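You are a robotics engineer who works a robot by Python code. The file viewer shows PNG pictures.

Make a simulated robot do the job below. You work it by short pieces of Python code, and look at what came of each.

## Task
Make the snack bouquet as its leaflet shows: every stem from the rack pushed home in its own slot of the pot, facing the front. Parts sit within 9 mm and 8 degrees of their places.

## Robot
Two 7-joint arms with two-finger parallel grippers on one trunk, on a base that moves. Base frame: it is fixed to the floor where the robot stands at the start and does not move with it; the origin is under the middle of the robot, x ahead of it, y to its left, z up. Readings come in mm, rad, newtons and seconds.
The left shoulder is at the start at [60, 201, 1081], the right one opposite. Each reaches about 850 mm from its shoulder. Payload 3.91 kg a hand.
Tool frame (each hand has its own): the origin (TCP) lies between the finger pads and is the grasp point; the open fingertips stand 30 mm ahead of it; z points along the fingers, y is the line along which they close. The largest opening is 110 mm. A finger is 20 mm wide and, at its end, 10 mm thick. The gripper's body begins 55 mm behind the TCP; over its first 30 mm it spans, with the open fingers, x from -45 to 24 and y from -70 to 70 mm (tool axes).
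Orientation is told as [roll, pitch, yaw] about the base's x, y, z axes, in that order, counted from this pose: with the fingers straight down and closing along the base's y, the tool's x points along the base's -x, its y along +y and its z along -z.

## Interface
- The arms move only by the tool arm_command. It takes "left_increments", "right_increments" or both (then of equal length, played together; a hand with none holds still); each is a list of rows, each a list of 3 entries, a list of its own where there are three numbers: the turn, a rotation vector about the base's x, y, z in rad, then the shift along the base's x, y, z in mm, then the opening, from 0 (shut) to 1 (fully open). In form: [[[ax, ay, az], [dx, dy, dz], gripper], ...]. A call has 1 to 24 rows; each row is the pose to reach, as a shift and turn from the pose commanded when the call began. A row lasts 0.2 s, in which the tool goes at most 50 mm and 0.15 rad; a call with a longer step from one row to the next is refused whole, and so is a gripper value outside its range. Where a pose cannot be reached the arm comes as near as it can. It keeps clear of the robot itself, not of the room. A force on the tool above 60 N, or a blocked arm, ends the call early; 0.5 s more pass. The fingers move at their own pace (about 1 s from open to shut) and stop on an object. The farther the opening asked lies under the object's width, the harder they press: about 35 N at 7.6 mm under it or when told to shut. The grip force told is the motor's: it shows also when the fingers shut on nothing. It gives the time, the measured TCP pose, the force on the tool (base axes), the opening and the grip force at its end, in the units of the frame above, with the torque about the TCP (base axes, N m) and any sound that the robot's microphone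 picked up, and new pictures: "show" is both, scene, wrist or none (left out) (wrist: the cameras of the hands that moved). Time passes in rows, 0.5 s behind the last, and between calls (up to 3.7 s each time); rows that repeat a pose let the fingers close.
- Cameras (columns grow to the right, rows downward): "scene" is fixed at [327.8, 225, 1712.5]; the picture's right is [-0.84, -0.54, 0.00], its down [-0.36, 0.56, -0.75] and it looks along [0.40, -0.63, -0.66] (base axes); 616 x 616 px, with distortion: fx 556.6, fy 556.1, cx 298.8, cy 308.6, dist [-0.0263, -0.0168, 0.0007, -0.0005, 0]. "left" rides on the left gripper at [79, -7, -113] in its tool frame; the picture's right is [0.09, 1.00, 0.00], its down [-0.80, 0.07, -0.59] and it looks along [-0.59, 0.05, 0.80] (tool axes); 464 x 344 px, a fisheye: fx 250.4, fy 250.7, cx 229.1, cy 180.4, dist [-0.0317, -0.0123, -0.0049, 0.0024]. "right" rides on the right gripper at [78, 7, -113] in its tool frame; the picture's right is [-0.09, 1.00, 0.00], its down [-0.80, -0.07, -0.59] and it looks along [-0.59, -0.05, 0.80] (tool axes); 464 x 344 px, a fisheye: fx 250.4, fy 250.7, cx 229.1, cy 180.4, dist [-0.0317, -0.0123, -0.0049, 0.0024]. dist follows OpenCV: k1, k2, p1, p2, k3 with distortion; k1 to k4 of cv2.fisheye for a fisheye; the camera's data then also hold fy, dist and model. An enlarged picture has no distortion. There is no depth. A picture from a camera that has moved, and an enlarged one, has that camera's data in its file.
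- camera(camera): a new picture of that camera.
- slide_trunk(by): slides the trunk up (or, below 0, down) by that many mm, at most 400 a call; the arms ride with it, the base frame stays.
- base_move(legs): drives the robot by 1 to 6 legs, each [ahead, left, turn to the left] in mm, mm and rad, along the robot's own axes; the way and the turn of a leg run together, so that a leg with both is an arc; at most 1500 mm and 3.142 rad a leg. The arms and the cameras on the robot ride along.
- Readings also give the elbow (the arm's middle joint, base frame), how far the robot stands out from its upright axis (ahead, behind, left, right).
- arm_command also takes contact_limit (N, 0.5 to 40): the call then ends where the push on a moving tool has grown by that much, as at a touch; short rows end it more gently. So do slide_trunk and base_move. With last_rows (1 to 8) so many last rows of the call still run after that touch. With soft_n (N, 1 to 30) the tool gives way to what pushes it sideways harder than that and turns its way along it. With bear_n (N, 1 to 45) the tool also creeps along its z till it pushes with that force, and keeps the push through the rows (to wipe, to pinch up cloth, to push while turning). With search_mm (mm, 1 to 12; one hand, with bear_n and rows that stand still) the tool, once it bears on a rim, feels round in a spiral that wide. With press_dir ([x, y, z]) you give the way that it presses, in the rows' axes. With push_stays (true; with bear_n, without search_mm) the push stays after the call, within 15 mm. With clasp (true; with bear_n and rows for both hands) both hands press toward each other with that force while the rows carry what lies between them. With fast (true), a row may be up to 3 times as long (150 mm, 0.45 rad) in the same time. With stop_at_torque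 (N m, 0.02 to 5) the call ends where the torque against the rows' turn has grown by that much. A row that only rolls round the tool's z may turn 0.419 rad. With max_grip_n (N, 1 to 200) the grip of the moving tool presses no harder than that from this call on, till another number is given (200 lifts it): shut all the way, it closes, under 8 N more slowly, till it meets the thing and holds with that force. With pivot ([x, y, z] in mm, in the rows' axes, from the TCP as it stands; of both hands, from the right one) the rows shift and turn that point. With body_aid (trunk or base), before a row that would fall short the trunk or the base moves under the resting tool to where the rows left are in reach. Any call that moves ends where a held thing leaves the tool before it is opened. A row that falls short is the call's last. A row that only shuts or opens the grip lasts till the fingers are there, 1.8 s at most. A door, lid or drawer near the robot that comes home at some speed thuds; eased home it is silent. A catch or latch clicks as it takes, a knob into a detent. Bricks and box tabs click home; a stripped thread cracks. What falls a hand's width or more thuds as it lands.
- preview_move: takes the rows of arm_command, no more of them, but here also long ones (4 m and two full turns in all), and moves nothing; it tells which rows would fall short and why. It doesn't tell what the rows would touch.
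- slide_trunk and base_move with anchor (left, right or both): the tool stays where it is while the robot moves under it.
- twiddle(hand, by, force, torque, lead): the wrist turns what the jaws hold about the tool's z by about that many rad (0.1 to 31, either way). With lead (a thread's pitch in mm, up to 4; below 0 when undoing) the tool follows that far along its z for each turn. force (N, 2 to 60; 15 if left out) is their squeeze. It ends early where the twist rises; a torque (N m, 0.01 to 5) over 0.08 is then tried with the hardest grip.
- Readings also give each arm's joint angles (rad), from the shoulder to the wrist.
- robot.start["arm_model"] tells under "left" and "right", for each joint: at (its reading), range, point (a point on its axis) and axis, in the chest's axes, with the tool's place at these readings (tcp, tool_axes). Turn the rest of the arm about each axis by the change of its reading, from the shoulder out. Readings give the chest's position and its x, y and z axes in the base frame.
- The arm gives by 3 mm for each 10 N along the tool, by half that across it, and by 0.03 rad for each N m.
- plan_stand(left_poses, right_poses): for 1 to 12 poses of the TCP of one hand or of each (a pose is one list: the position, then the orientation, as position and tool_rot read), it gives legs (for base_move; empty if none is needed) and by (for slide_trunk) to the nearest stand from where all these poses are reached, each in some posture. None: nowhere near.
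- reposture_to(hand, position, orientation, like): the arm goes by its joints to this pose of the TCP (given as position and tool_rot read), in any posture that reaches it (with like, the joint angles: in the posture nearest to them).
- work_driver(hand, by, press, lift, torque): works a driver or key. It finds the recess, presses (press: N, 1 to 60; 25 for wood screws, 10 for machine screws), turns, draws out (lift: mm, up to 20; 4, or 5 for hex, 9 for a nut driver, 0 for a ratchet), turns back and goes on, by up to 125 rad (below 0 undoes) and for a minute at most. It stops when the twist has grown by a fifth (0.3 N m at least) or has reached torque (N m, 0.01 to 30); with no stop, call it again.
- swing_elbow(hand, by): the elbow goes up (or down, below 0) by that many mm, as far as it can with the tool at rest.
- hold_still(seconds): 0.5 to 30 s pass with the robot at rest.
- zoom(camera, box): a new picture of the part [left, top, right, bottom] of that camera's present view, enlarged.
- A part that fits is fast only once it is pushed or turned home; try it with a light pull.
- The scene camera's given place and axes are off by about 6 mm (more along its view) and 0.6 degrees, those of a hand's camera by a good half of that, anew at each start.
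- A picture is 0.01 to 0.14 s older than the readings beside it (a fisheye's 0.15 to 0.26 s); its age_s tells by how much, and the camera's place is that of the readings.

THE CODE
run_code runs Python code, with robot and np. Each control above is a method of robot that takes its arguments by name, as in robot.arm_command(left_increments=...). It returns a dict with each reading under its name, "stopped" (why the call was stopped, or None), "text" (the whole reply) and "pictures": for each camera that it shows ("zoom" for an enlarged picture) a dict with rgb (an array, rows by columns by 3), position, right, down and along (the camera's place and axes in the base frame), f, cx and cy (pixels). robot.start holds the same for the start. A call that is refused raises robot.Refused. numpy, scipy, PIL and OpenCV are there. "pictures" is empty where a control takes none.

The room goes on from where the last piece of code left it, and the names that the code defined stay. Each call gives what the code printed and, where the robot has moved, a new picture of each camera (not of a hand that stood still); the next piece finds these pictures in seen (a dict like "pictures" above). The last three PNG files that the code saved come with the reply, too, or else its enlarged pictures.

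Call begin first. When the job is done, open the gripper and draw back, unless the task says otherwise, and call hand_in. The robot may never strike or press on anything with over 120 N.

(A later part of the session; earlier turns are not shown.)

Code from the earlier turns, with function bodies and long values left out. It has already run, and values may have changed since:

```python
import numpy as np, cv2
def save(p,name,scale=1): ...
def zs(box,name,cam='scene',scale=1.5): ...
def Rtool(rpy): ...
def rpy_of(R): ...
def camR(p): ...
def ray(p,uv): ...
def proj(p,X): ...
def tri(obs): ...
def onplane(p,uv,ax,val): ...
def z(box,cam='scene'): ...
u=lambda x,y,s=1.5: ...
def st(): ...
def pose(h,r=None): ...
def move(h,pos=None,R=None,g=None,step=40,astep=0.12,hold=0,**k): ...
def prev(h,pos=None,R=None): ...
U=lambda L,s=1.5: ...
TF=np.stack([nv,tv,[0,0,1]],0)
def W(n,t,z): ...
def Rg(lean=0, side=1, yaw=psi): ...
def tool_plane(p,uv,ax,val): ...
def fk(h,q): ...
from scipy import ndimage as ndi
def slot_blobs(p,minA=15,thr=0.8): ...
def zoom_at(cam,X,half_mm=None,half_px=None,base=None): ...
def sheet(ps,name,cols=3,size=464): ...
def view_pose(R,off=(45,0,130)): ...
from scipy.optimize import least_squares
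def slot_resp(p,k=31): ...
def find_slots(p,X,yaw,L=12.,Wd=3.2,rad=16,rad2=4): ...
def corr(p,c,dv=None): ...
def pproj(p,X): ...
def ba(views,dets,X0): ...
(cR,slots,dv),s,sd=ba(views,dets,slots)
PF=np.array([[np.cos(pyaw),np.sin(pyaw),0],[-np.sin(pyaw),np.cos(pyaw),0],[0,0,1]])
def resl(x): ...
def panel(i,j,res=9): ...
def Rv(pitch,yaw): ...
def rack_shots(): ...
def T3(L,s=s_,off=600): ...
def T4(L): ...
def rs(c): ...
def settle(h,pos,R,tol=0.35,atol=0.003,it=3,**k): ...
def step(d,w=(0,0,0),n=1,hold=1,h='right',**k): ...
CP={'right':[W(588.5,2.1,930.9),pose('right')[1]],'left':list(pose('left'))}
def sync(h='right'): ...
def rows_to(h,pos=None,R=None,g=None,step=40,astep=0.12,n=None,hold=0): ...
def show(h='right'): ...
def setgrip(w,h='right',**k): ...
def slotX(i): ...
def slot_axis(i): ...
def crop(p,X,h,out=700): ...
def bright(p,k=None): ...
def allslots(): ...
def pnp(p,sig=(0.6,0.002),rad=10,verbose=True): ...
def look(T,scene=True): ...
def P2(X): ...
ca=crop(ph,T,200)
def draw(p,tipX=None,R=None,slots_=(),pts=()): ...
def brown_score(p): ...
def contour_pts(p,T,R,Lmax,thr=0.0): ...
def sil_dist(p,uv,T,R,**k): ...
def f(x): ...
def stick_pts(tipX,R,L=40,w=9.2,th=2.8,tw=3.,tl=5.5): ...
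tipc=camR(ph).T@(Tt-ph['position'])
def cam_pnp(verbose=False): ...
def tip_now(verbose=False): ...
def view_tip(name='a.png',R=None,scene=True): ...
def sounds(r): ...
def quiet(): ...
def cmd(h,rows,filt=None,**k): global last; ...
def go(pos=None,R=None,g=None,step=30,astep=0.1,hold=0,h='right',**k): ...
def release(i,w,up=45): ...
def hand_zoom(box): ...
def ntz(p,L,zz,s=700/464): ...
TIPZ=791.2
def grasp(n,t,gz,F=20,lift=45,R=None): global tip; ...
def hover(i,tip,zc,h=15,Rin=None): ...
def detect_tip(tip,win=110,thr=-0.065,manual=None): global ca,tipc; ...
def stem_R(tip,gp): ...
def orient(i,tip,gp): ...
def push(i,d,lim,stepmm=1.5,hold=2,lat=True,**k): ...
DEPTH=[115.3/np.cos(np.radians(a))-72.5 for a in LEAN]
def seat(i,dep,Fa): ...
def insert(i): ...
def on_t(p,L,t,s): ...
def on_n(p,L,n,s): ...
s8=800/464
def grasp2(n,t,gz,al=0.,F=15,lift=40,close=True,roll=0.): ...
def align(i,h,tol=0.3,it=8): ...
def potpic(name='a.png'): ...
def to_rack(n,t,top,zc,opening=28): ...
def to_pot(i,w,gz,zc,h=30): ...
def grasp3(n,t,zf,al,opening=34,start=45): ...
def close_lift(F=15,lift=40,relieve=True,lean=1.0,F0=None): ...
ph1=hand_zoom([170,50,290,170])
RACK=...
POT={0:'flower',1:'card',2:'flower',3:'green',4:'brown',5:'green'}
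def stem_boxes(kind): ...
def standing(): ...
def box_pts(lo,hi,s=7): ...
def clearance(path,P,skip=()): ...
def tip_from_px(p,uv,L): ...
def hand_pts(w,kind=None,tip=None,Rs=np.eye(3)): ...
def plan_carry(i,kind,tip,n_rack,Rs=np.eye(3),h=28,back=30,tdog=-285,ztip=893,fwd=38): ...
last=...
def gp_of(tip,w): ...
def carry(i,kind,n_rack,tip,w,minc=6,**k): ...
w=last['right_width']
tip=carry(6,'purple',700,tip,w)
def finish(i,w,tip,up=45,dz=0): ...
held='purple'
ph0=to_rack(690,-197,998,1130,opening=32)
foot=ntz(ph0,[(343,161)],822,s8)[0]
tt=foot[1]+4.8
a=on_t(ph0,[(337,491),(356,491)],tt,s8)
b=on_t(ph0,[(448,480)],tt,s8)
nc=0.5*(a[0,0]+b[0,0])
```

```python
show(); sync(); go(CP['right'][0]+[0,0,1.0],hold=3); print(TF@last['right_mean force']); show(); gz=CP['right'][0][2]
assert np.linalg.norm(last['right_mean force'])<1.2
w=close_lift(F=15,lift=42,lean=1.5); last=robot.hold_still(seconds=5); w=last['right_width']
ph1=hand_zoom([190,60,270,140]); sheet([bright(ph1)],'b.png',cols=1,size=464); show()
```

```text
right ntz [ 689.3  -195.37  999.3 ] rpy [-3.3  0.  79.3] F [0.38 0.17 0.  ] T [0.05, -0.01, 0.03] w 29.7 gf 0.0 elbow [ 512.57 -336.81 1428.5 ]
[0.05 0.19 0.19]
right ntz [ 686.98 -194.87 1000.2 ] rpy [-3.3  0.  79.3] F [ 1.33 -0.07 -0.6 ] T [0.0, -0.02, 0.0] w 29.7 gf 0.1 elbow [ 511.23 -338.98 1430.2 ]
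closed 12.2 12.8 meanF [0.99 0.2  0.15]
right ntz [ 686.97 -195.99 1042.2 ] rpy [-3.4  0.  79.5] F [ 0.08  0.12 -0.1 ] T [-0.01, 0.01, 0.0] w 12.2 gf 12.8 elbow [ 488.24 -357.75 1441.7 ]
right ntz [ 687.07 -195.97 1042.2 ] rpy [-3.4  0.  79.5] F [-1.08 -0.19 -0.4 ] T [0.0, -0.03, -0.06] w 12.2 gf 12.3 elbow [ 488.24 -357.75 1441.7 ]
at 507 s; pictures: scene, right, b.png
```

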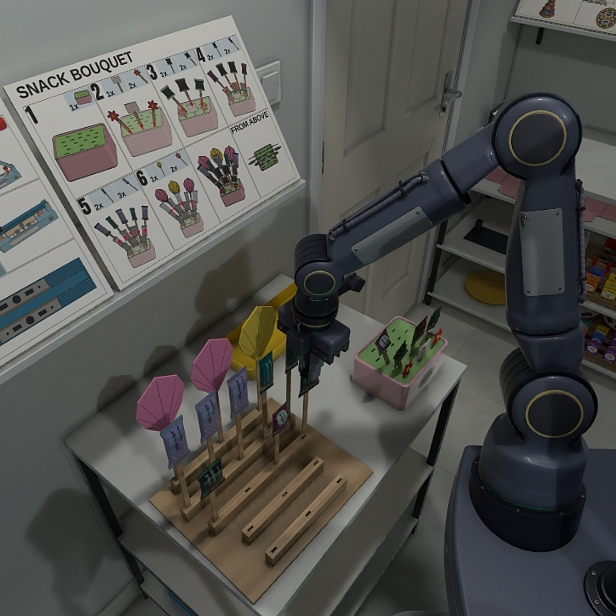

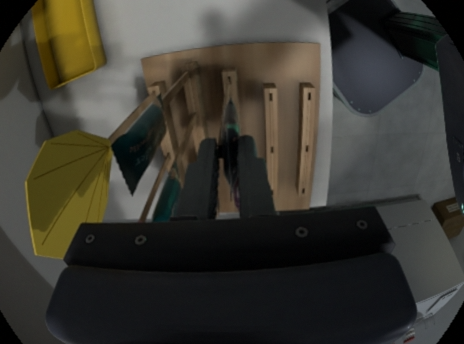

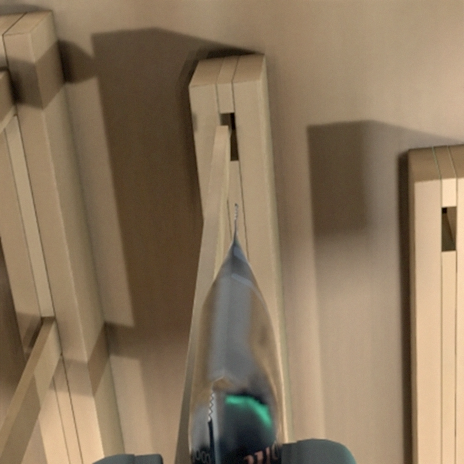

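```python
RACK.pop('k2'); held='black'
tip=tip_from_px(ph1,(222,126),gz-TIPZ+1.5); print(tip)
tip=carry(7,held,699,tip,w,fwd=2,back=32)
```

```text
[  1.3   -0.62 210.56]
[(8.0, 'rails'), (29.3, 't2'), (29.0, 't2'), (43.5, 't2'), (26.1, 'pot'), (21.1, 'pot')]
right ntz [ 664.81 -432.53 1095.6 ] rpy [-1.8  7.8 81.3] F [ 0.56 -0.31  0.6 ] T [0.0, 0.0, 0.02] w 12.1 gf 12.9 elbow [ 383.26 -398.71 1457.5 ]
pnp inl 10 / 11 med 0.17 dv [-0.33 -0.33  1.84] [-0.09  0.1  -0.01]
tip tool [  0.85  -2.47 210.56] width mm 3.25 pot [ 1.64 19.82 29.01]
pnp inl 10 / 11 med 0.17 dv [-0.33 -0.33  1.83] [-0.09  0.1  -0.01]
at 518 s; pictures: scene, right, a.png
```

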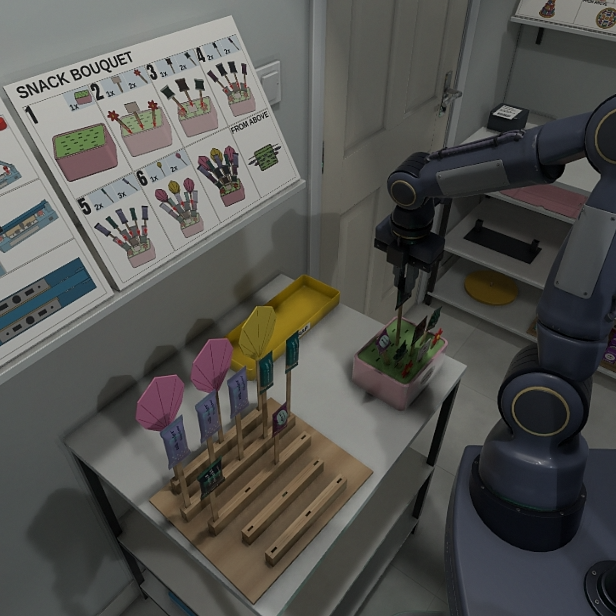

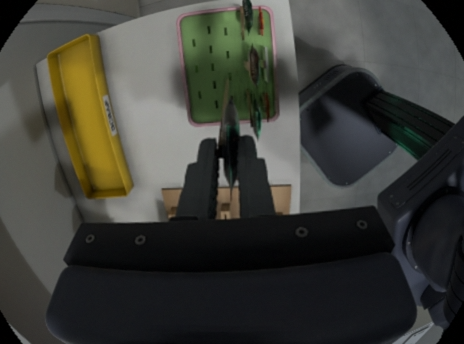

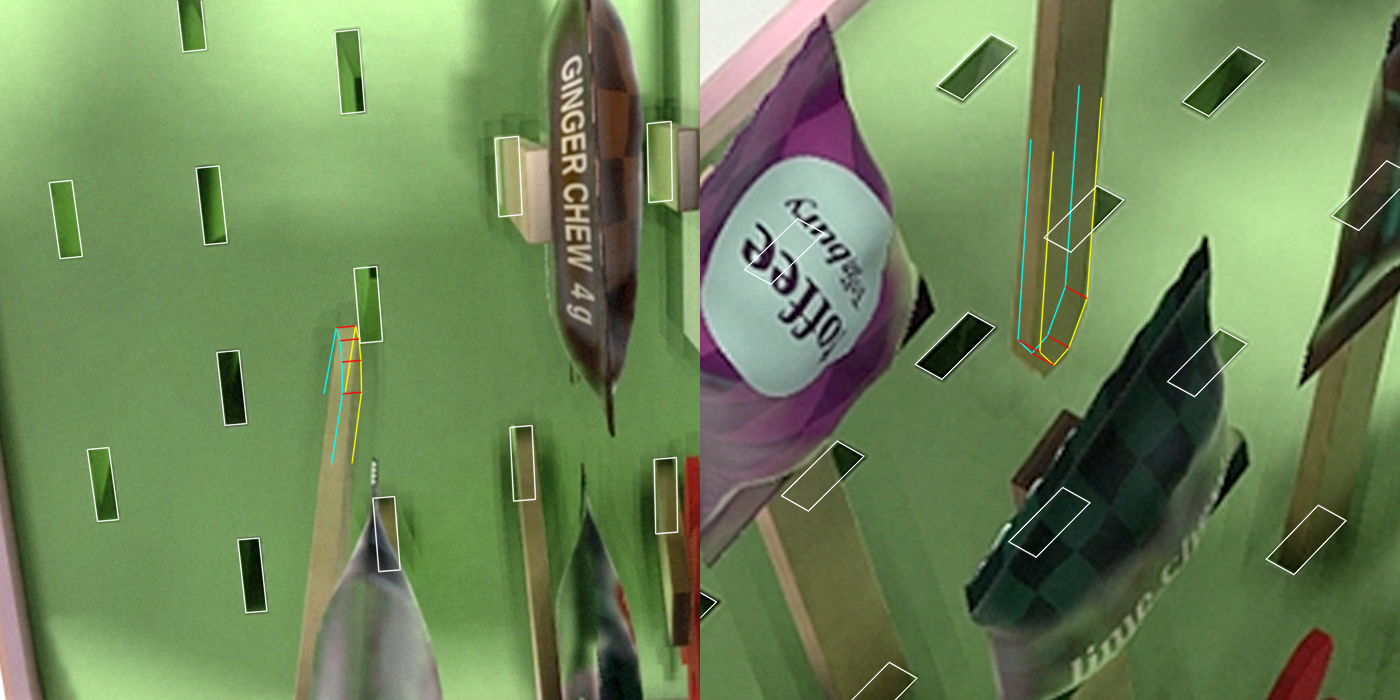

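```python
import io,contextlib
def align(i,h,tol=0.3,it=8):
    global tipg
    tg=slotX(i)+slot_axis(i)*h; hist=[]
    for k in range(it+1):
        with contextlib.redirect_stdout(io.StringIO()): t2=detect_tip(tipg,win=60)
        if np.linalg.norm(t2-tipg)>2.0: print(t2,tipg); raise RuntimeError('tip moved')
        tipg=t2
        e=tg-tip_now(); ep=PF@e; hist.append(np.round(ep,1).tolist()+[round(float(tipg[1]),1)])
        if abs(ep[0])<(tol if k<4 else 0.4) and np.linalg.norm(ep[1:])<1.2: break
        if k==it: break
        gain=0.9 if np.linalg.norm(e)>3 else 0.7
        r=cmd('right',rows_to('right',CP['right'][0]+gain*e,step=3,hold=4),filt=0,contact_limit=3)
        if r['stopped']: raise RuntimeError('touch in align')
    print('align',hist); return ep
def finish(i,w,tip,up=45,dz=0):
    global tipg
    tip=detect_tip(tip+[0,0,dz]); orient(i,tip,gp_of(tip,w))
    e=slotX(i)+slot_axis(i)*10-tip_now(); go(CP['right'][0]+e,step=3,hold=3,contact_limit=3,filt=0)
    tipg=detect_tip(tip)
    if np.linalg.norm(tipg-tip)>3: raise RuntimeError('tip moved')
    insert(i); release(i,w+8,up=up); POT[i]=held; show()
finish(7,w,tip,dz=1); potpic()
ph0=to_rack(691,29.5,998,1140,opening=32); sheet([bright(ph0)],'b.png',cols=1,size=800)
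```

```text
pnp inl 10 / 11 med 0.14 dv [-0.34 -0.31  1.77] [-0.09  0.09 -0.01]
tip tool [  0.67  -2.5  211.56] width mm 3.2 pot [ 1.7  19.86 27.93]
stem tilt in hand [-1.33  0.    0.  ]
pnp inl 9 / 11 med 0.17 dv [-0.3  -0.17  0.21] [-0.05  0.12  0.02]
tip tool [  0.59  -3.46 211.56] width mm 3.05 pot [ 1.15 18.54  7.36]
[  0.16  -5.55 211.56] [  0.57  -3.51 211.56]
Traceback (most recent call last):
  File "code70", line 24, in <module>
    finish(7,w,tip,dz=1); potpic()
    ~~~~~~^^^^^^^^^^^^^^
  File "code70", line 23, in finish
    insert(i); release(i,w+8,up=up); POT[i]=held; show()
    ~~~~~~^^^
  File "code47", line 21, in insert
    ep=align(i,3.0)
  File "code70", line 8, in align
    if np.linalg.norm(t2-tipg)>2.0: print(t2,tipg); raise RuntimeError('tip moved')
                                                    ^^^^^^^^^^^^^^^^^^^^^^^^^^^^^^^
RuntimeError: tip moved
at 522 s; pictures: scene, right, 932_zoom.png, 935_zoom.png, 937_zoom.png
```

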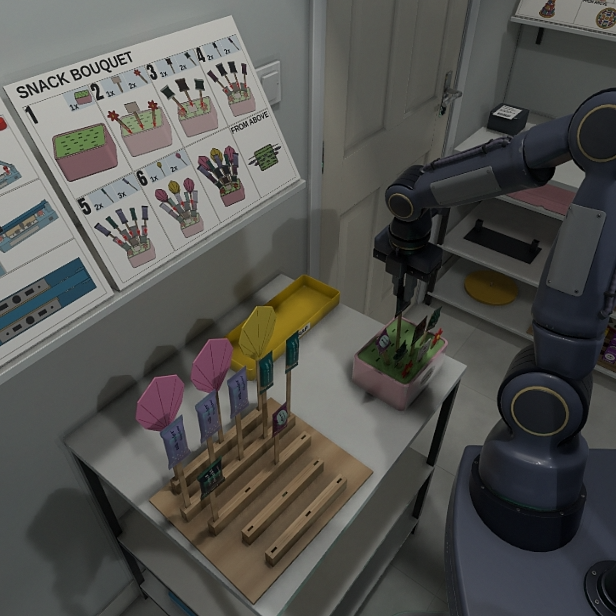

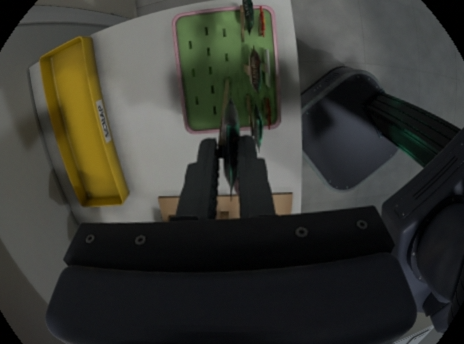

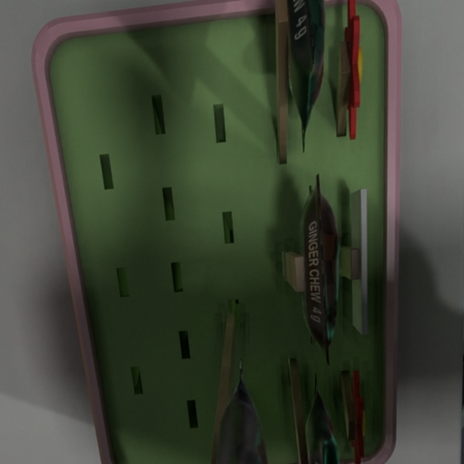

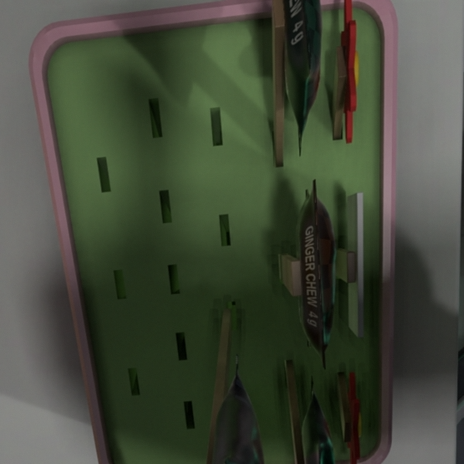

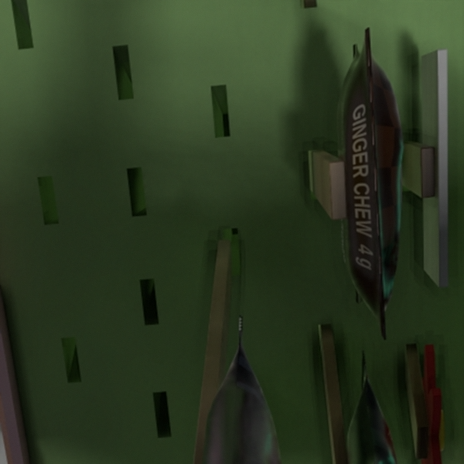

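```python
show(); go(CP['right'][0]+slot_axis(7)*8,step=2,hold=2,filt=0); tip=detect_tip(tipg)
setgrip(0,max_grip_n=22)
for k in range(3):
    last=robot.hold_still(seconds=3); tip=detect_tip(tip); print(last['right_width'],last['right_finger_force'])
view_tip(); sheet([bright(hand_zoom([180,100,280,200]))],'b.png',cols=1,size=600)
```

```text
right ntz [ 664.03 -435.61 1072.9 ] rpy [-1.4  8.1 81.5] F [0.08 0.12 0.4 ] T [0.02, 0.02, 0.0] w 12.1 gf 12.9 elbow [ 403.72 -396.72 1452.6 ]
pnp inl 9 / 10 med 0.17 dv [-0.29 -0.01  2.1 ] [ 0.    0.14 -0.02]
tip tool [  1.88  -4.79 211.56] width mm 3.28 pot [-0.11 17.51 13.12]
pnp inl 9 / 10 med 0.12 dv [-0.33 -0.02  2.01] [-0.    0.13 -0.02]
tip tool [  2.11  -4.74 211.56] width mm 3.17 pot [-0.24 16.86 13.54]
11.7 20.7
pnp inl 9 / 10 med 0.14 dv [-0.35 -0.02  2.02] [-0.    0.13 -0.02]
tip tool [  2.21  -4.95 211.56] width mm 3.07 pot [-0.04 16.76 13.58]
11.7 20.4
pnp inl 9 / 10 med 0.12 dv [-0.33 -0.01  2.09] [ 0.    0.13 -0.03]
tip tool [  2.18  -5.27 211.56] width mm 3.23 pot [ 0.19 16.83 13.68]
11.7 20.5
pnp inl 9 / 10 med 0.11 dv [-0.33 -0.01  2.08] [ 0.    0.13 -0.03]
at 533 s; pictures: scene, right, a.png, b.png
```

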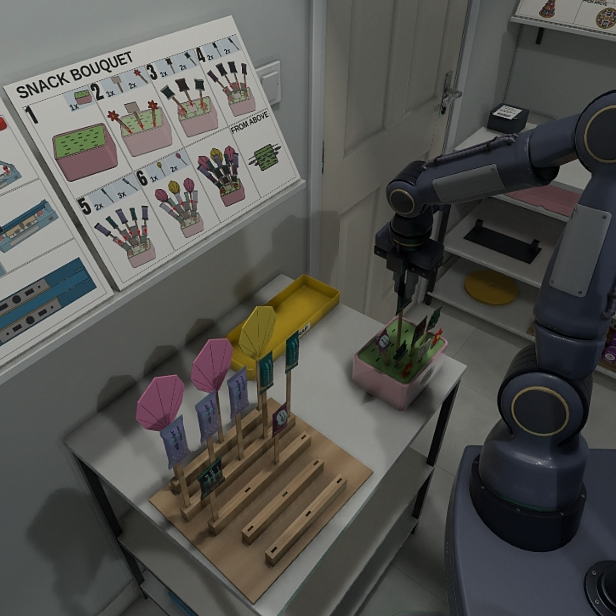

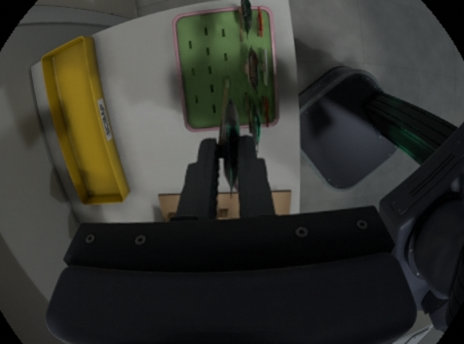

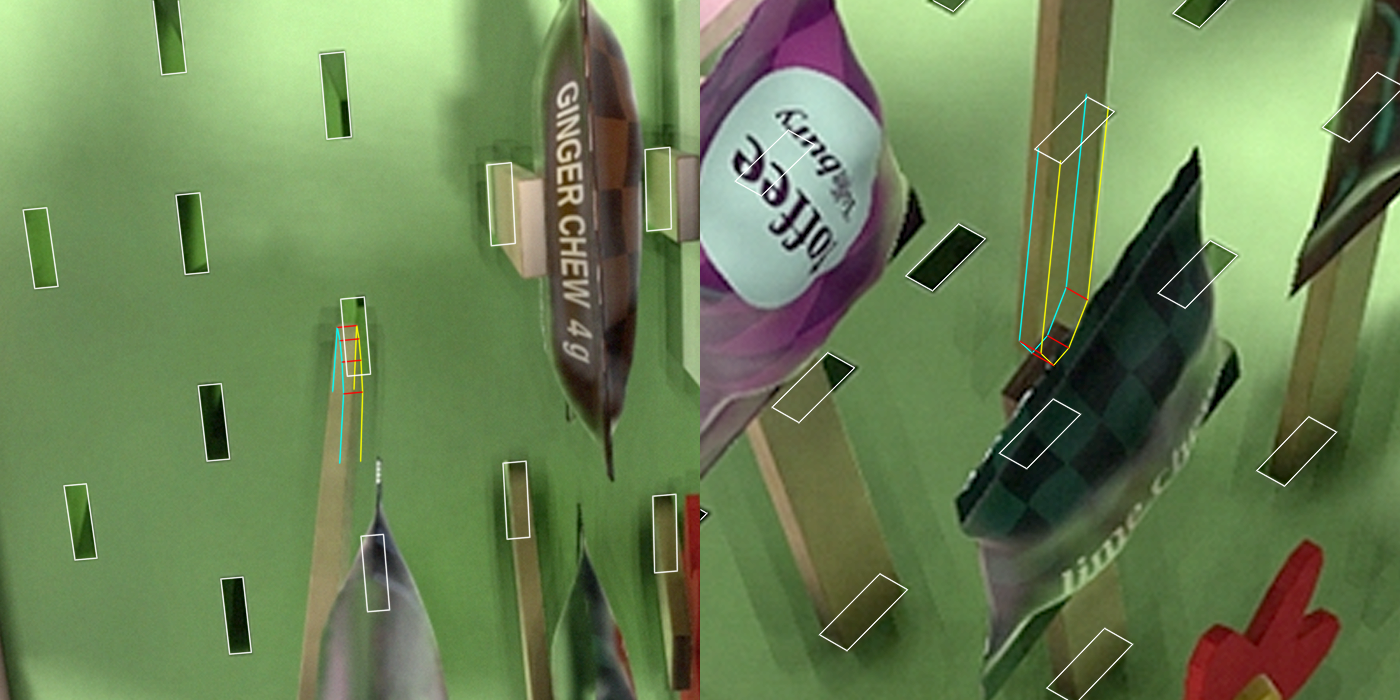

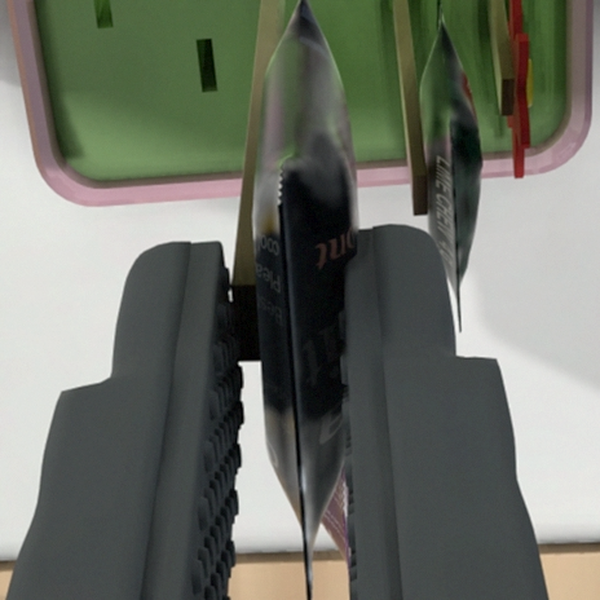

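```python
def insert(i):
    ep=align(i,5.0)
    if abs(ep[0])>0.6: raise RuntimeError('align')
    r,dep,Fa=push(i,12,2.5,stepmm=0.9,lat=False)
    if r['stopped'] or dep<3.5 or Fa>2: raise RuntimeError('not in')
    D=DEPTH[i]
    while dep<D-4:
        r,dep,Fa=push(i,min(13,D-2-dep),6)
        if r['stopped'] or Fa>4: break
    if dep<D-4: raise RuntimeError('stuck')
    return seat(i,dep,Fa)
def seat(i,dep,Fa):
    for k in range(7):
        if Fa>4: break
        r,dep,Fa=push(i,1.6,8,stepmm=0.7,lat=False)
    print('seated',round(dep,1),'expected',round(DEPTH[i],1),'F',round(Fa,1))
    if Fa<=4 or abs(dep-DEPTH[i])>3: raise RuntimeError('depth')
    return dep,Fa
w=last['right_width']; finish(7,w,tip); potpic()
ph0=to_rack(691,29.5,998,1140,opening=32); sheet([bright(ph0)],'b.png',cols=1,size=800)
```

```text
pnp inl 9 / 10 med 0.14 dv [-0.31 -0.01  2.05] [ 0.    0.13 -0.03]
tip tool [  2.27  -5.35 211.56] width mm 3.14 pot [ 0.28 16.73 13.65]
stem tilt in hand [-0.39  0.    0.  ]
pnp inl 10 / 11 med 0.2 dv [-0.34  0.28  0.24] [0.16 0.12 0.03]
tip tool [  3.56  -4.62 211.56] width mm 3.2 pot [ 1.02 18.61  8.01]
[  1.72  -2.14 211.56] [  3.53  -4.69 211.56]
Traceback (most recent call last):
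  File "code72", line 20, in <module>
    w=last['right_width']; finish(7,w,tip); potpic()
                           ~~~~~~^^^^^^^^^
  File "code70", line 23, in finish
    insert(i); release(i,w+8,up=up); POT[i]=held; show()
    ~~~~~~^^^
  File "code72", line 3, in insert
    ep=align(i,5.0)
  File "code70", line 8, in align
    if np.linalg.norm(t2-tipg)>2.0: print(t2,tipg); raise RuntimeError('tip moved')
                                                    ^^^^^^^^^^^^^^^^^^^^^^^^^^^^^^^
RuntimeError: tip moved
at 537 s; pictures: scene, right, 985_zoom.png, 988_zoom.png, 990_zoom.png
```

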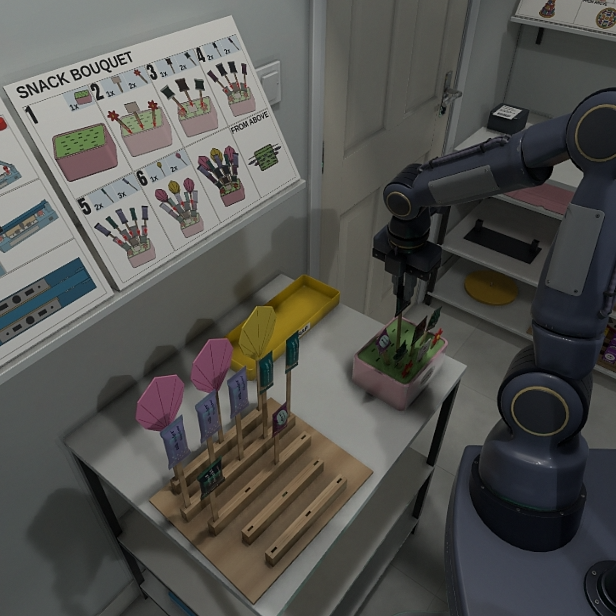

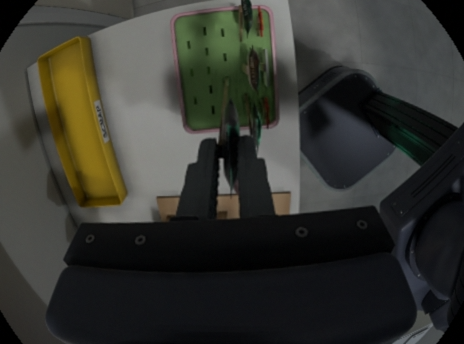

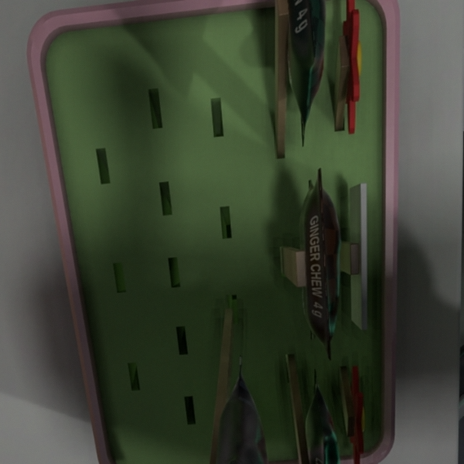

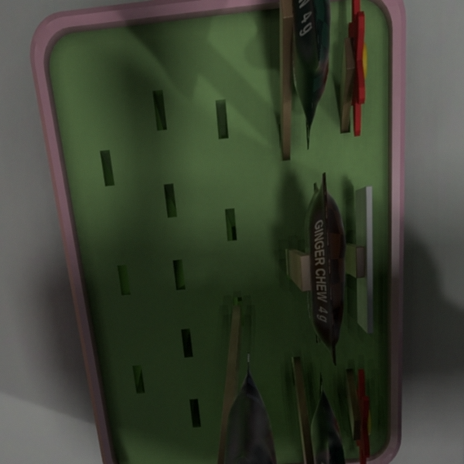

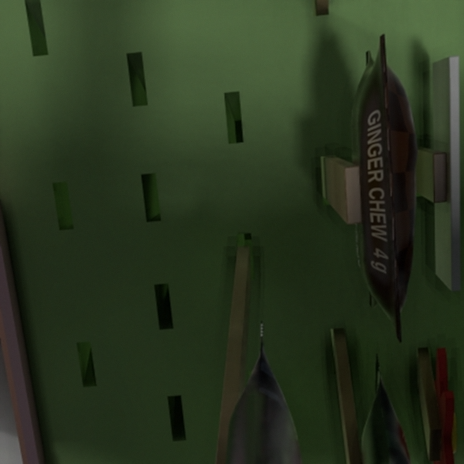

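```python
p0,Rc=pose('right',robot.start); pc=robot.start['pictures']['right']
CT_R=Rc.T@camR(pc); CT_p=Rc.T@(pc['position']-p0); print(CT_p,CT_R)
rr=robot.camera(camera='right'); print(rr.keys()); pc=rr['pictures']['right']
def tool_of(pc): R=camR(pc)@CT_R.T; return pc['position']-R@CT_p,R
pt,Rt=tool_of(pc); print(pt,np.degrees(rpy_of(Rt)),pose('right')[0],np.degrees(last['right_tool_rot']),CP['right'][0],np.degrees(rpy_of(CP['right'][1])))
print(tipc); show()
for k in range(3):
    last=robot.hold_still(seconds=1); t2=detect_tip(tipg); print(tipc)
view_tip()
```

```text
[  77.29    8.92 -112.26] [[-0.09 -0.8  -0.59]
 [ 1.   -0.07 -0.05]
 [ 0.   -0.59  0.8 ]]
dict_keys(['stopped', 'text', 'taken', 'pictures'])
[ 581.33 -544.04 1074.7 ] [-0.41  8.03 81.5 ] [ 581.1 -543.7 1073.8] [-0.63  8.08 81.47] [ 581.13 -544.11 1074.17] [-0.39  8.02 81.36]
[  -2.64 -130.92  311.17]
right ntz [ 666.68 -434.53 1073.8 ] rpy [-0.6  8.1 81.5] F [-0.61  0.6   0.3 ] T [0.0, 0.03, -0.01] w 11.7 gf 20.5 elbow [ 403.15 -398.65 1456.6 ]
pnp inl 10 / 10 med 0.19 dv [ 0.18 -0.07  0.98] [-0.01 -0.04 -0.05]
tip tool [  1.73  -2.26 211.56] width mm 3.11 pot [ 0.12 16.65  5.55]
[  -2.76 -130.95  311.18]
pnp inl 10 / 10 med 0.18 dv [ 0.18 -0.07  0.88] [-0.01 -0.04 -0.06]
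tip tool [  1.74  -2.38 211.56] width mm 2.97 pot [ 0.26 16.6   5.45]
[  -2.88 -130.95  311.18]
pnp inl 10 / 10 med 0.18 dv [ 0.17 -0.07  0.98] [-0.01 -0.04 -0.04]
tip tool [  1.74  -2.34 211.56] width mm 2.97 pot [ 0.16 16.64  5.54]
[  -2.84 -130.95  311.18]
pnp inl 10 / 10 med 0.16 dv [ 0.17 -0.07  1.03] [-0.01 -0.04 -0.05]
at 540 s; pictures: scene, a.png
```

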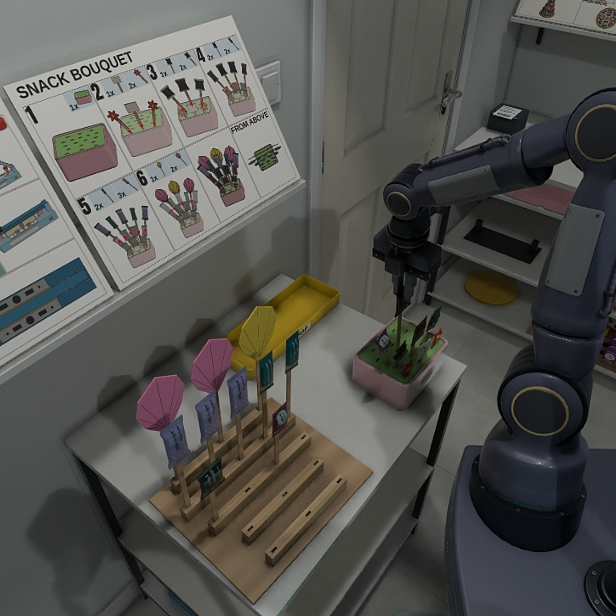

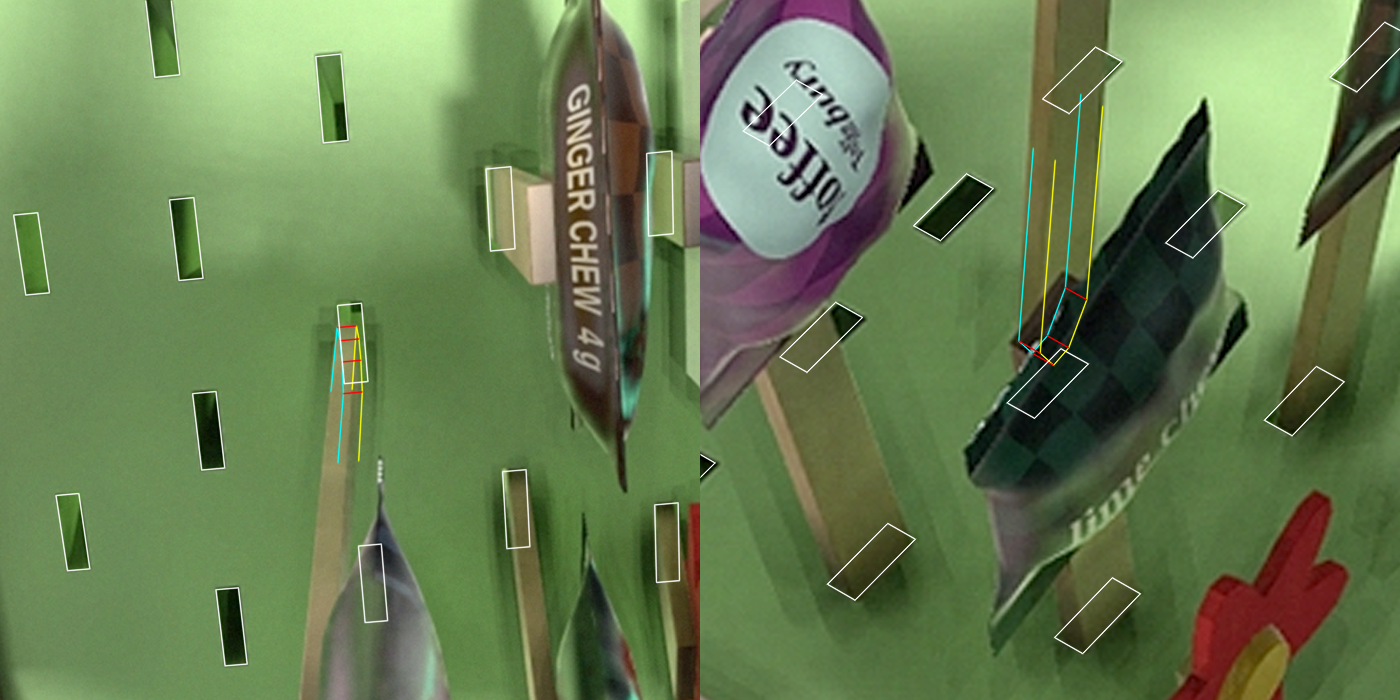

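```python
a5=np.radians(5); th_=np.radians(36.45)
r_=np.array([-np.sin(a5),np.cos(a5),0]); al_=np.array([-np.sin(th_)*np.cos(a5),-np.sin(th_)*np.sin(a5),np.cos(th_)])
CT_R=np.stack([r_,np.cross(al_,r_),al_],1); CT_p=np.array([78.3,6.85,-113])
def tool_now(): return tool_of(robot.camera(camera='right')['pictures']['right'])
pt,Rt=tool_now(); print(pt-CP['right'][0],np.degrees(rpy_of(Rt)))
def detect_tip(tip,win=110,thr=-0.065,manual=None):
    global tipc,ca
    raw=robot.camera(camera='right')['pictures']['right']; p0,Rc=tool_of(raw); b0=corr(raw,cR); b,dv=cam_pnp(True)
    T=p0+Rc@tip; ph=corr(zoom_at('right',T,half_px=39,base=b0),cR); ca=crop(ph,T,200)
    if manual is None:
        sc=brown_score(ca); im=cv2.GaussianBlur(np.asarray(ca['rgb']).astype(np.float32),(0,0),1.0)
        m=(sc>thr)&(sc<0.3)&(im[...,2]<im[...,1]*0.92)
        m[:350-win-30]=0; m[350+win:]=0; m[:,:350-win]=0; m[:,350+win:]=0
        m=ndi.binary_opening(m,np.ones((5,7))); lab,n=ndi.label(m)
        if n==0: raise RuntimeError('no tip')
        m=lab==(np.argmax(np.bincount(lab.ravel())[1:])+1); ys,xs=np.nonzero(m); y0=ys.min()
        sel=(ys>=y0+3)&(ys<y0+10); xc=xs[sel].mean(); wpx=sel.sum()/7
        ytop=np.median([ys[xs==x].min() for x in range(int(xc-wpx/4),int(xc+wpx/4)+1)])-0.5
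    else: xc,ytop=manual; wpx=0
    def f(x):
        a,b_=stick_pts(p0+Rc@np.array([x[0],x[1],tip[2]]),Rc); q=0.5*(pproj(ca,a)+pproj(ca,b_)); k=np.argmin(q[:,1]); return q[k]-[xc,ytop]
    s=least_squares(f,tip[:2]); tn=np.array([*s.x,tip[2]]); T=p0+Rc@tn
    tipc=camR(ph).T@(T-ph['position']); print('tip tool',tn,'width mm',round(wpx*np.linalg.norm(tipc)/ca['f'],2),'pot',P2(b['position']+camR(b)@tipc))
    return tn
def tip_from_px(p,uv,L):
    p0,Rc=tool_now(); d=ray(p,[uv])[0]@Rc; o=(p['position']-p0)@Rc; X=o+d*(L-o[2])/d[2]; return X-[2.3,0,0]
def sync(h='right'): CP[h]=list(tool_now() if h=='right' else pose(h))
tipg=detect_tip(tipg); insert(7); release(7,w+8); POT[7]=held; potpic()
ph0=to_rack(691,29.5,998,1140,opening=32); sheet([bright(ph0)],'b.png',cols=1,size=800)
```

```text
[-1.37  1.07 -0.4 ] [-0.59  8.09 81.47]
pnp inl 10 / 10 med 0.16 dv [ 0.17 -0.07  0.99] [-0.01 -0.04 -0.06]
tip tool [  2.24  -4.03 211.56] width mm 2.95 pot [ 0.28 16.55  5.6 ]
align [[-0.2, 0.4, -0.6, -3.9]]
push 12 depth 6.5 off [ 0.03 -0.78  0.11] Flat [-0.15 -0.05  0.01] Fax -0.3 w 11.7
push 13 depth 20.3 off [ 0.66 -0.12  0.02] Flat [-0.69 -0.07  0.01] Fax -0.3 w 11.7
push 13 depth 32.6 off [ 1.22  1.83 -0.26] Flat [-0.14  0.33 -0.05] Fax -0.4 w 11.7
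push 9.3 depth 41.2 off [ 0.81  0.76 -0.11] Flat [-0.48  0.83 -0.12] Fax -0.3 w 11.7
push 1.6 depth 43.8 off [ 0.   -0.26  0.04] Flat [ 0.47 -0.25  0.03] Fax -0.2 w 11.7
push 1.6 depth 44.4 off [-0.07  0.06 -0.01] Flat [-0.51 -0.6   0.08] Fax 1.5 w 11.7
push 1.6 depth 44.6 off [ 0.1   0.08 -0.01] Flat [ 0.75 -0.23  0.03] Fax 3.6 w 11.7
push 1.6 depth 44.5 off [-0.33  0.2  -0.03] Flat [-0.64  0.38 -0.05] Fax 9.3 w 11.7
seated 44.5 expected 43.9 F 9.3
right ntz [ 689.79   30.44 1038.4 ] rpy [-0.1 -0.1 79.5] F [0.3  0.05 0.5 ] T [0.0, 0.0, -0.01] w 31.7 gf 0.1 elbow [ 568.22 -222.21 1385.5 ]
at 571 s; pictures: scene, right, a.png, b.png
```

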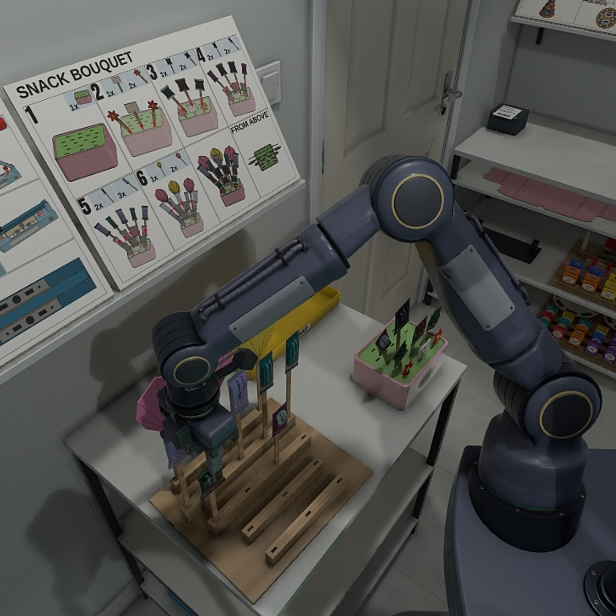

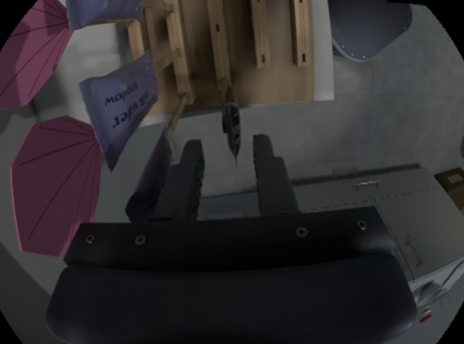

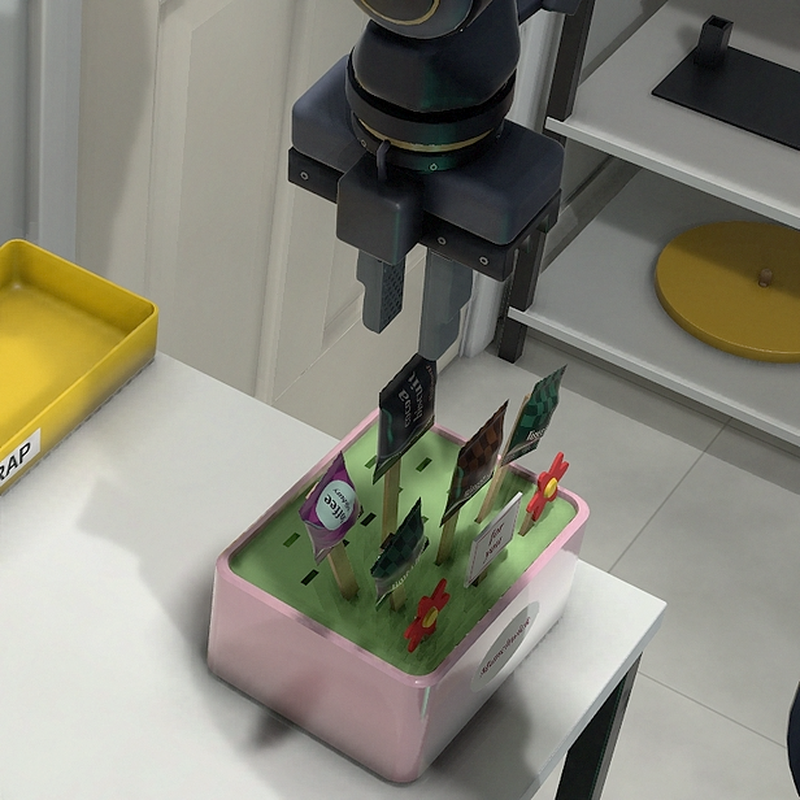

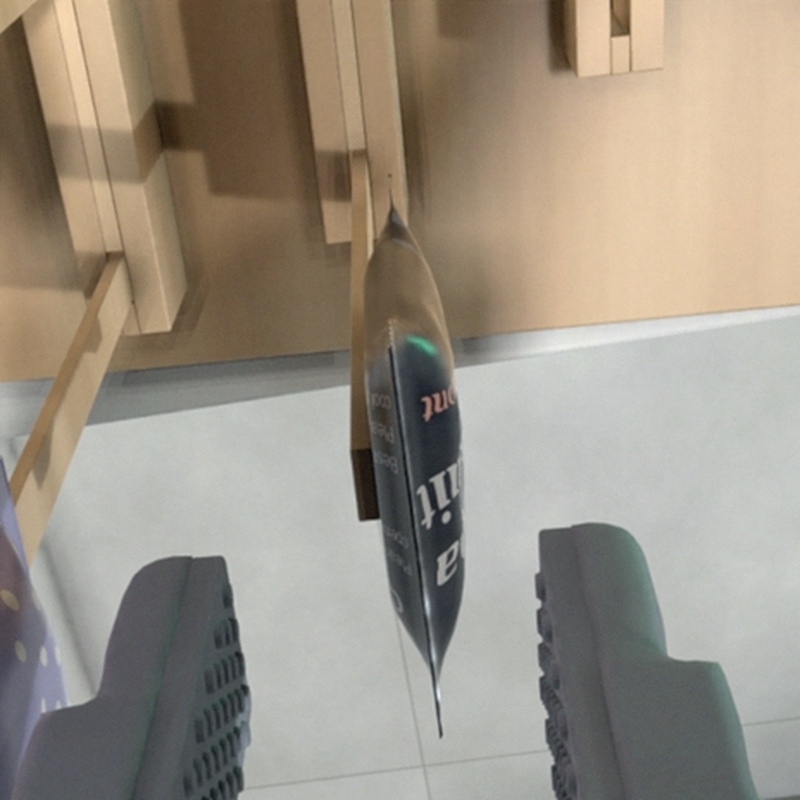

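```python
def measure(ph0,footpx,back,front):
    foot=ntz(ph0,[footpx],822,s8)[0]; tt=foot[1]+4.8
    a=on_t(ph0,[back],tt,s8)[0]; b=on_t(ph0,[front],tt,s8)[0]; print('foot',foot,'stick back top',a,'front',b); return 0.5*(a[0]+b[0]),tt,a[2]
nc,tt,zs_=measure(ph0,(359,151),(354,485),(467,480))
gz=grasp3(nc+0.5,tt,967,8,opening=30)
w=close_lift(F=18,F0=8,lift=42,lean=1.5); last=robot.hold_still(seconds=8); w=last['right_width']
ph1=hand_zoom([190,60,270,140]); sheet([bright(ph1)],'b.png',cols=1,size=464); show()
```

```text
foot [699.5   25.83 822.  ] stick back top [696.22  30.63 978.47] front [681.84  30.63 980.07]
right ntz [685.52  30.5  996.2 ] rpy [-8.   0.1 79.5] F [ 0.9   0.06 -0.6 ] T [-0.04, 0.0, 0.03] w 29.7 gf 0.1 elbow [ 558.77 -203.77 1383.  ]
closed 13.8 7.2 meanF [0.23 0.07 0.35]
right ntz [ 683.9    31.64 1040.6 ] rpy [-7.7  0.1 79.6] F [ 0.23 -0.16  0.2 ] T [-0.02, -0.01, -0.01] w 12.6 gf 8.5 elbow [ 550.59 -217.8  1398.5 ]
regrip 12.2 17.8
right ntz [ 684.05   31.36 1040.3 ] rpy [-8.2 -0.1 79.5] F [-0.21 -0.54 -0.6 ] T [0.0, 0.0, 0.01] w 12.2 gf 17.4 elbow [ 546.96 -220.27 1400.7 ]
at 594 s; pictures: scene, right, b.png
```

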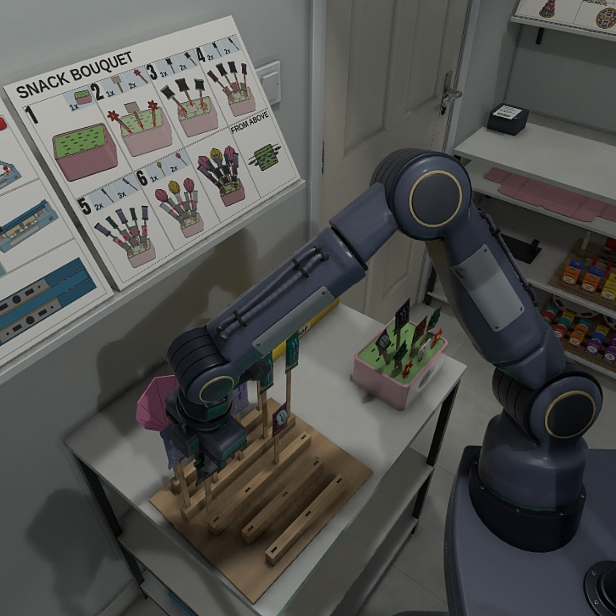

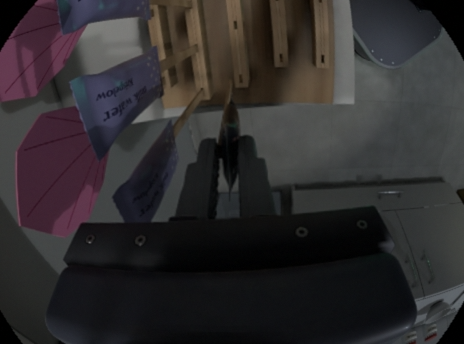

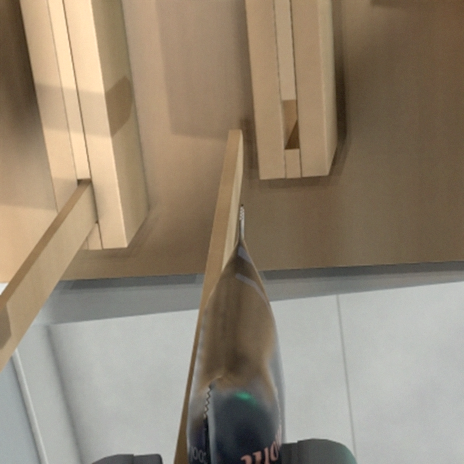

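```python
RACK.pop('k1'); held='black'
tip=tip_from_px(ph1,(235,129),gz-TIPZ+2); print(tip)
tip=carry(8,held,700,tip,w,back=32,tdog=-270)
```

```text
[  2.84   1.3  207.55]
[(9.4, 'rails'), (26.5, 'v1'), (14.1, 'p2'), (34.4, 't2'), (19.6, 'pot7'), (21.1, 'pot')]
right ntz [ 663.77 -528.57 1095.2 ] rpy [-2.5 -8.1 81.6] F [0.36 0.27 0.4 ] T [0.01, -0.01, 0.02] w 12.2 gf 17.6 elbow [ 437.91 -392.52 1448.  ]
pnp inl 10 / 10 med 0.17 dv [-2.26 -0.24  1.34] [0.01 0.01 0.06]
tip tool [  1.71  -0.51 207.55] width mm 2.9 pot [ -0.21 -18.84  30.05]
pnp inl 10 / 10 med 0.16 dv [-2.25 -0.24  1.31] [0.01 0.01 0.05]
at 610 s; pictures: scene, right, a.png
```

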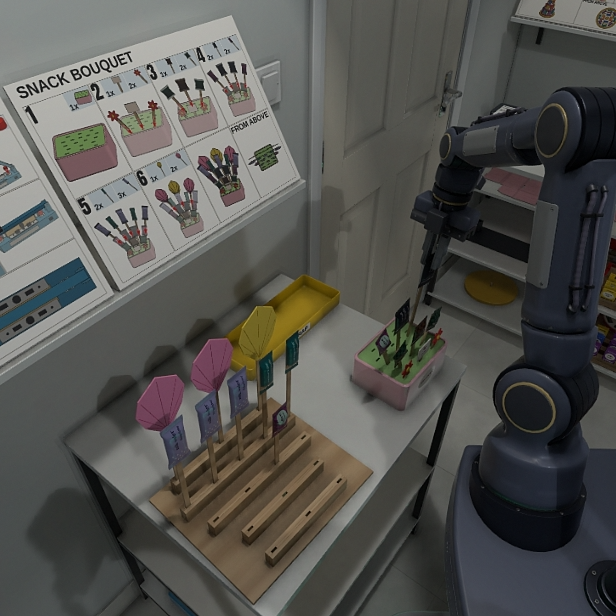

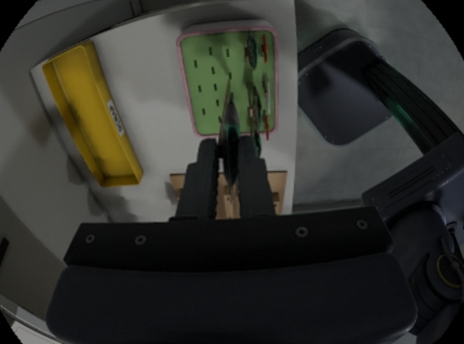

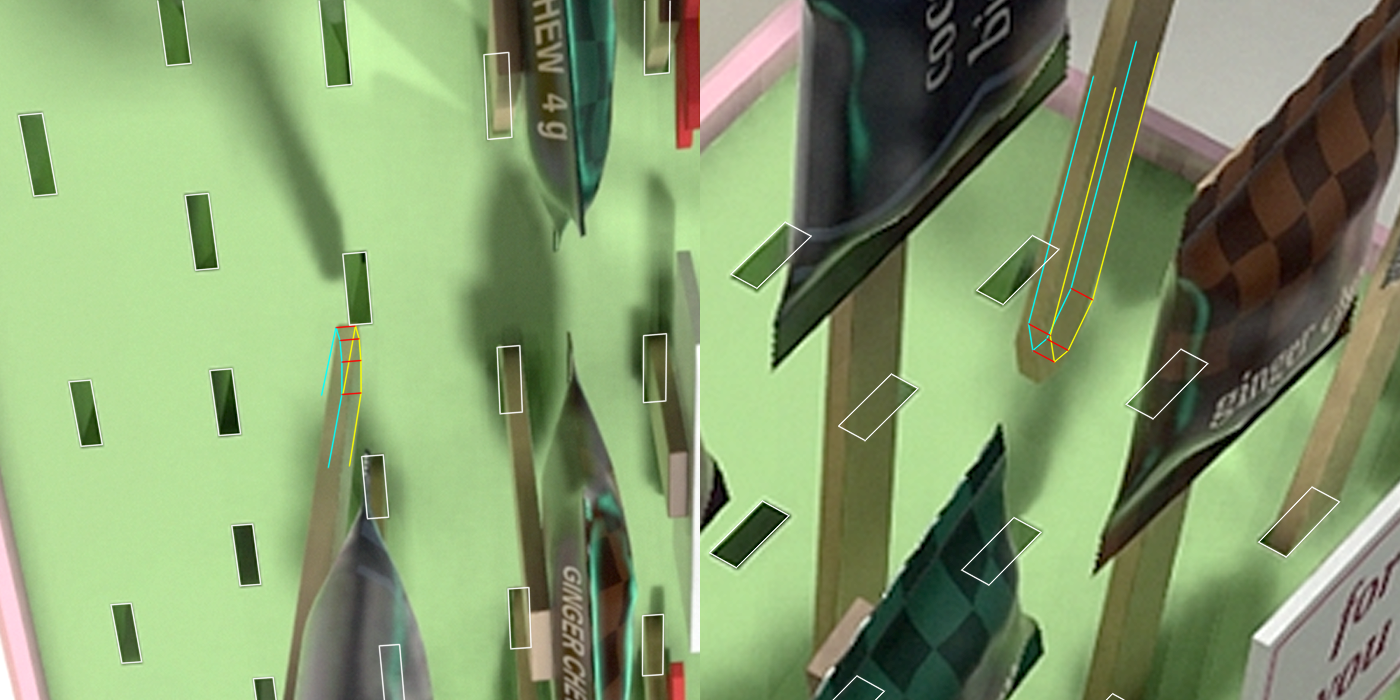

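```python
finish(8,w,tip,dz=3); potpic()
ph0=to_rack(688,-121.5,995,1140,opening=34); sheet([bright(ph0)],'b.png',cols=1,size=800)
```

```text
pnp inl 10 / 10 med 0.18 dv [-2.25 -0.24  1.34] [0.01 0.01 0.05]
tip tool [  0.99  -0.63 210.55] width mm 2.67 pot [  0.04 -17.7   27.18]
stem tilt in hand [-1.91  0.    0.  ]
pnp inl 9 / 10 med 0.08 dv [-0.07 -0.28  0.3 ] [0.01 0.01 0.07]
tip tool [  1.02  -1.32 210.55] width mm 1.77 pot [  2.44 -17.8    7.09]
align [[-2.3, 0.8, -2.1, -1.2], [0.9, 0.2, -1.3, -1.3], [-0.1, 1.1, -0.3, -1.5]]
push 12 depth 6.6 off [ 0.09 -0.25 -0.04] Flat [0.04 0.08 0.01] Fax -0.2 w 12.1
push 13 depth 20.1 off [-0.92 -0.19 -0.03] Flat [-0.11 -0.25 -0.03] Fax -0.4 w 12.1
push 13 depth 33.1 off [-0.28 -0.79 -0.11] Flat [-0.4   0.13  0.02] Fax -0.1 w 12.1
push 8.9 depth 41.4 off [-0.09 -0.37 -0.05] Flat [-0.28 -0.09 -0.01] Fax -0.0 w 12.1
push 1.6 depth 43.5 off [ 0.04 -0.06 -0.01] Flat [0.29 0.03 0.  ] Fax 0.7 w 12.1
push 1.6 depth 45.0 off [-0.26  0.19  0.03] Flat [-0.37 -0.43 -0.06] Fax 2.2 w 12.1
push 1.6 depth 44.6 off [-0.29  0.05  0.01] Flat [-0.75 -0.15 -0.02] Fax 4.9 w 12.1
seated 44.6 expected 43.9 F 4.9
right ntz [ 665.03 -529.36 1067.2 ] rpy [-2.1 -8.1 81.5] F [-1.05 -0.39  0.  ] T [0.04, 0.0, 0.0] w 19.9 gf 0.1 elbow [ 460.24 -388.99 1441.7 ]
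right ntz [ 688.22 -122.45 1037.1 ] rpy [ 0.3 -0.1 79.5] F [ 0.16  0.23 -0.2 ] T [0.01, 0.0, -0.02] w 34.3 gf 0.0 elbow [ 531.49 -323.73 1417.4 ]
at 644 s; pictures: scene, right, a.png, b.png
```

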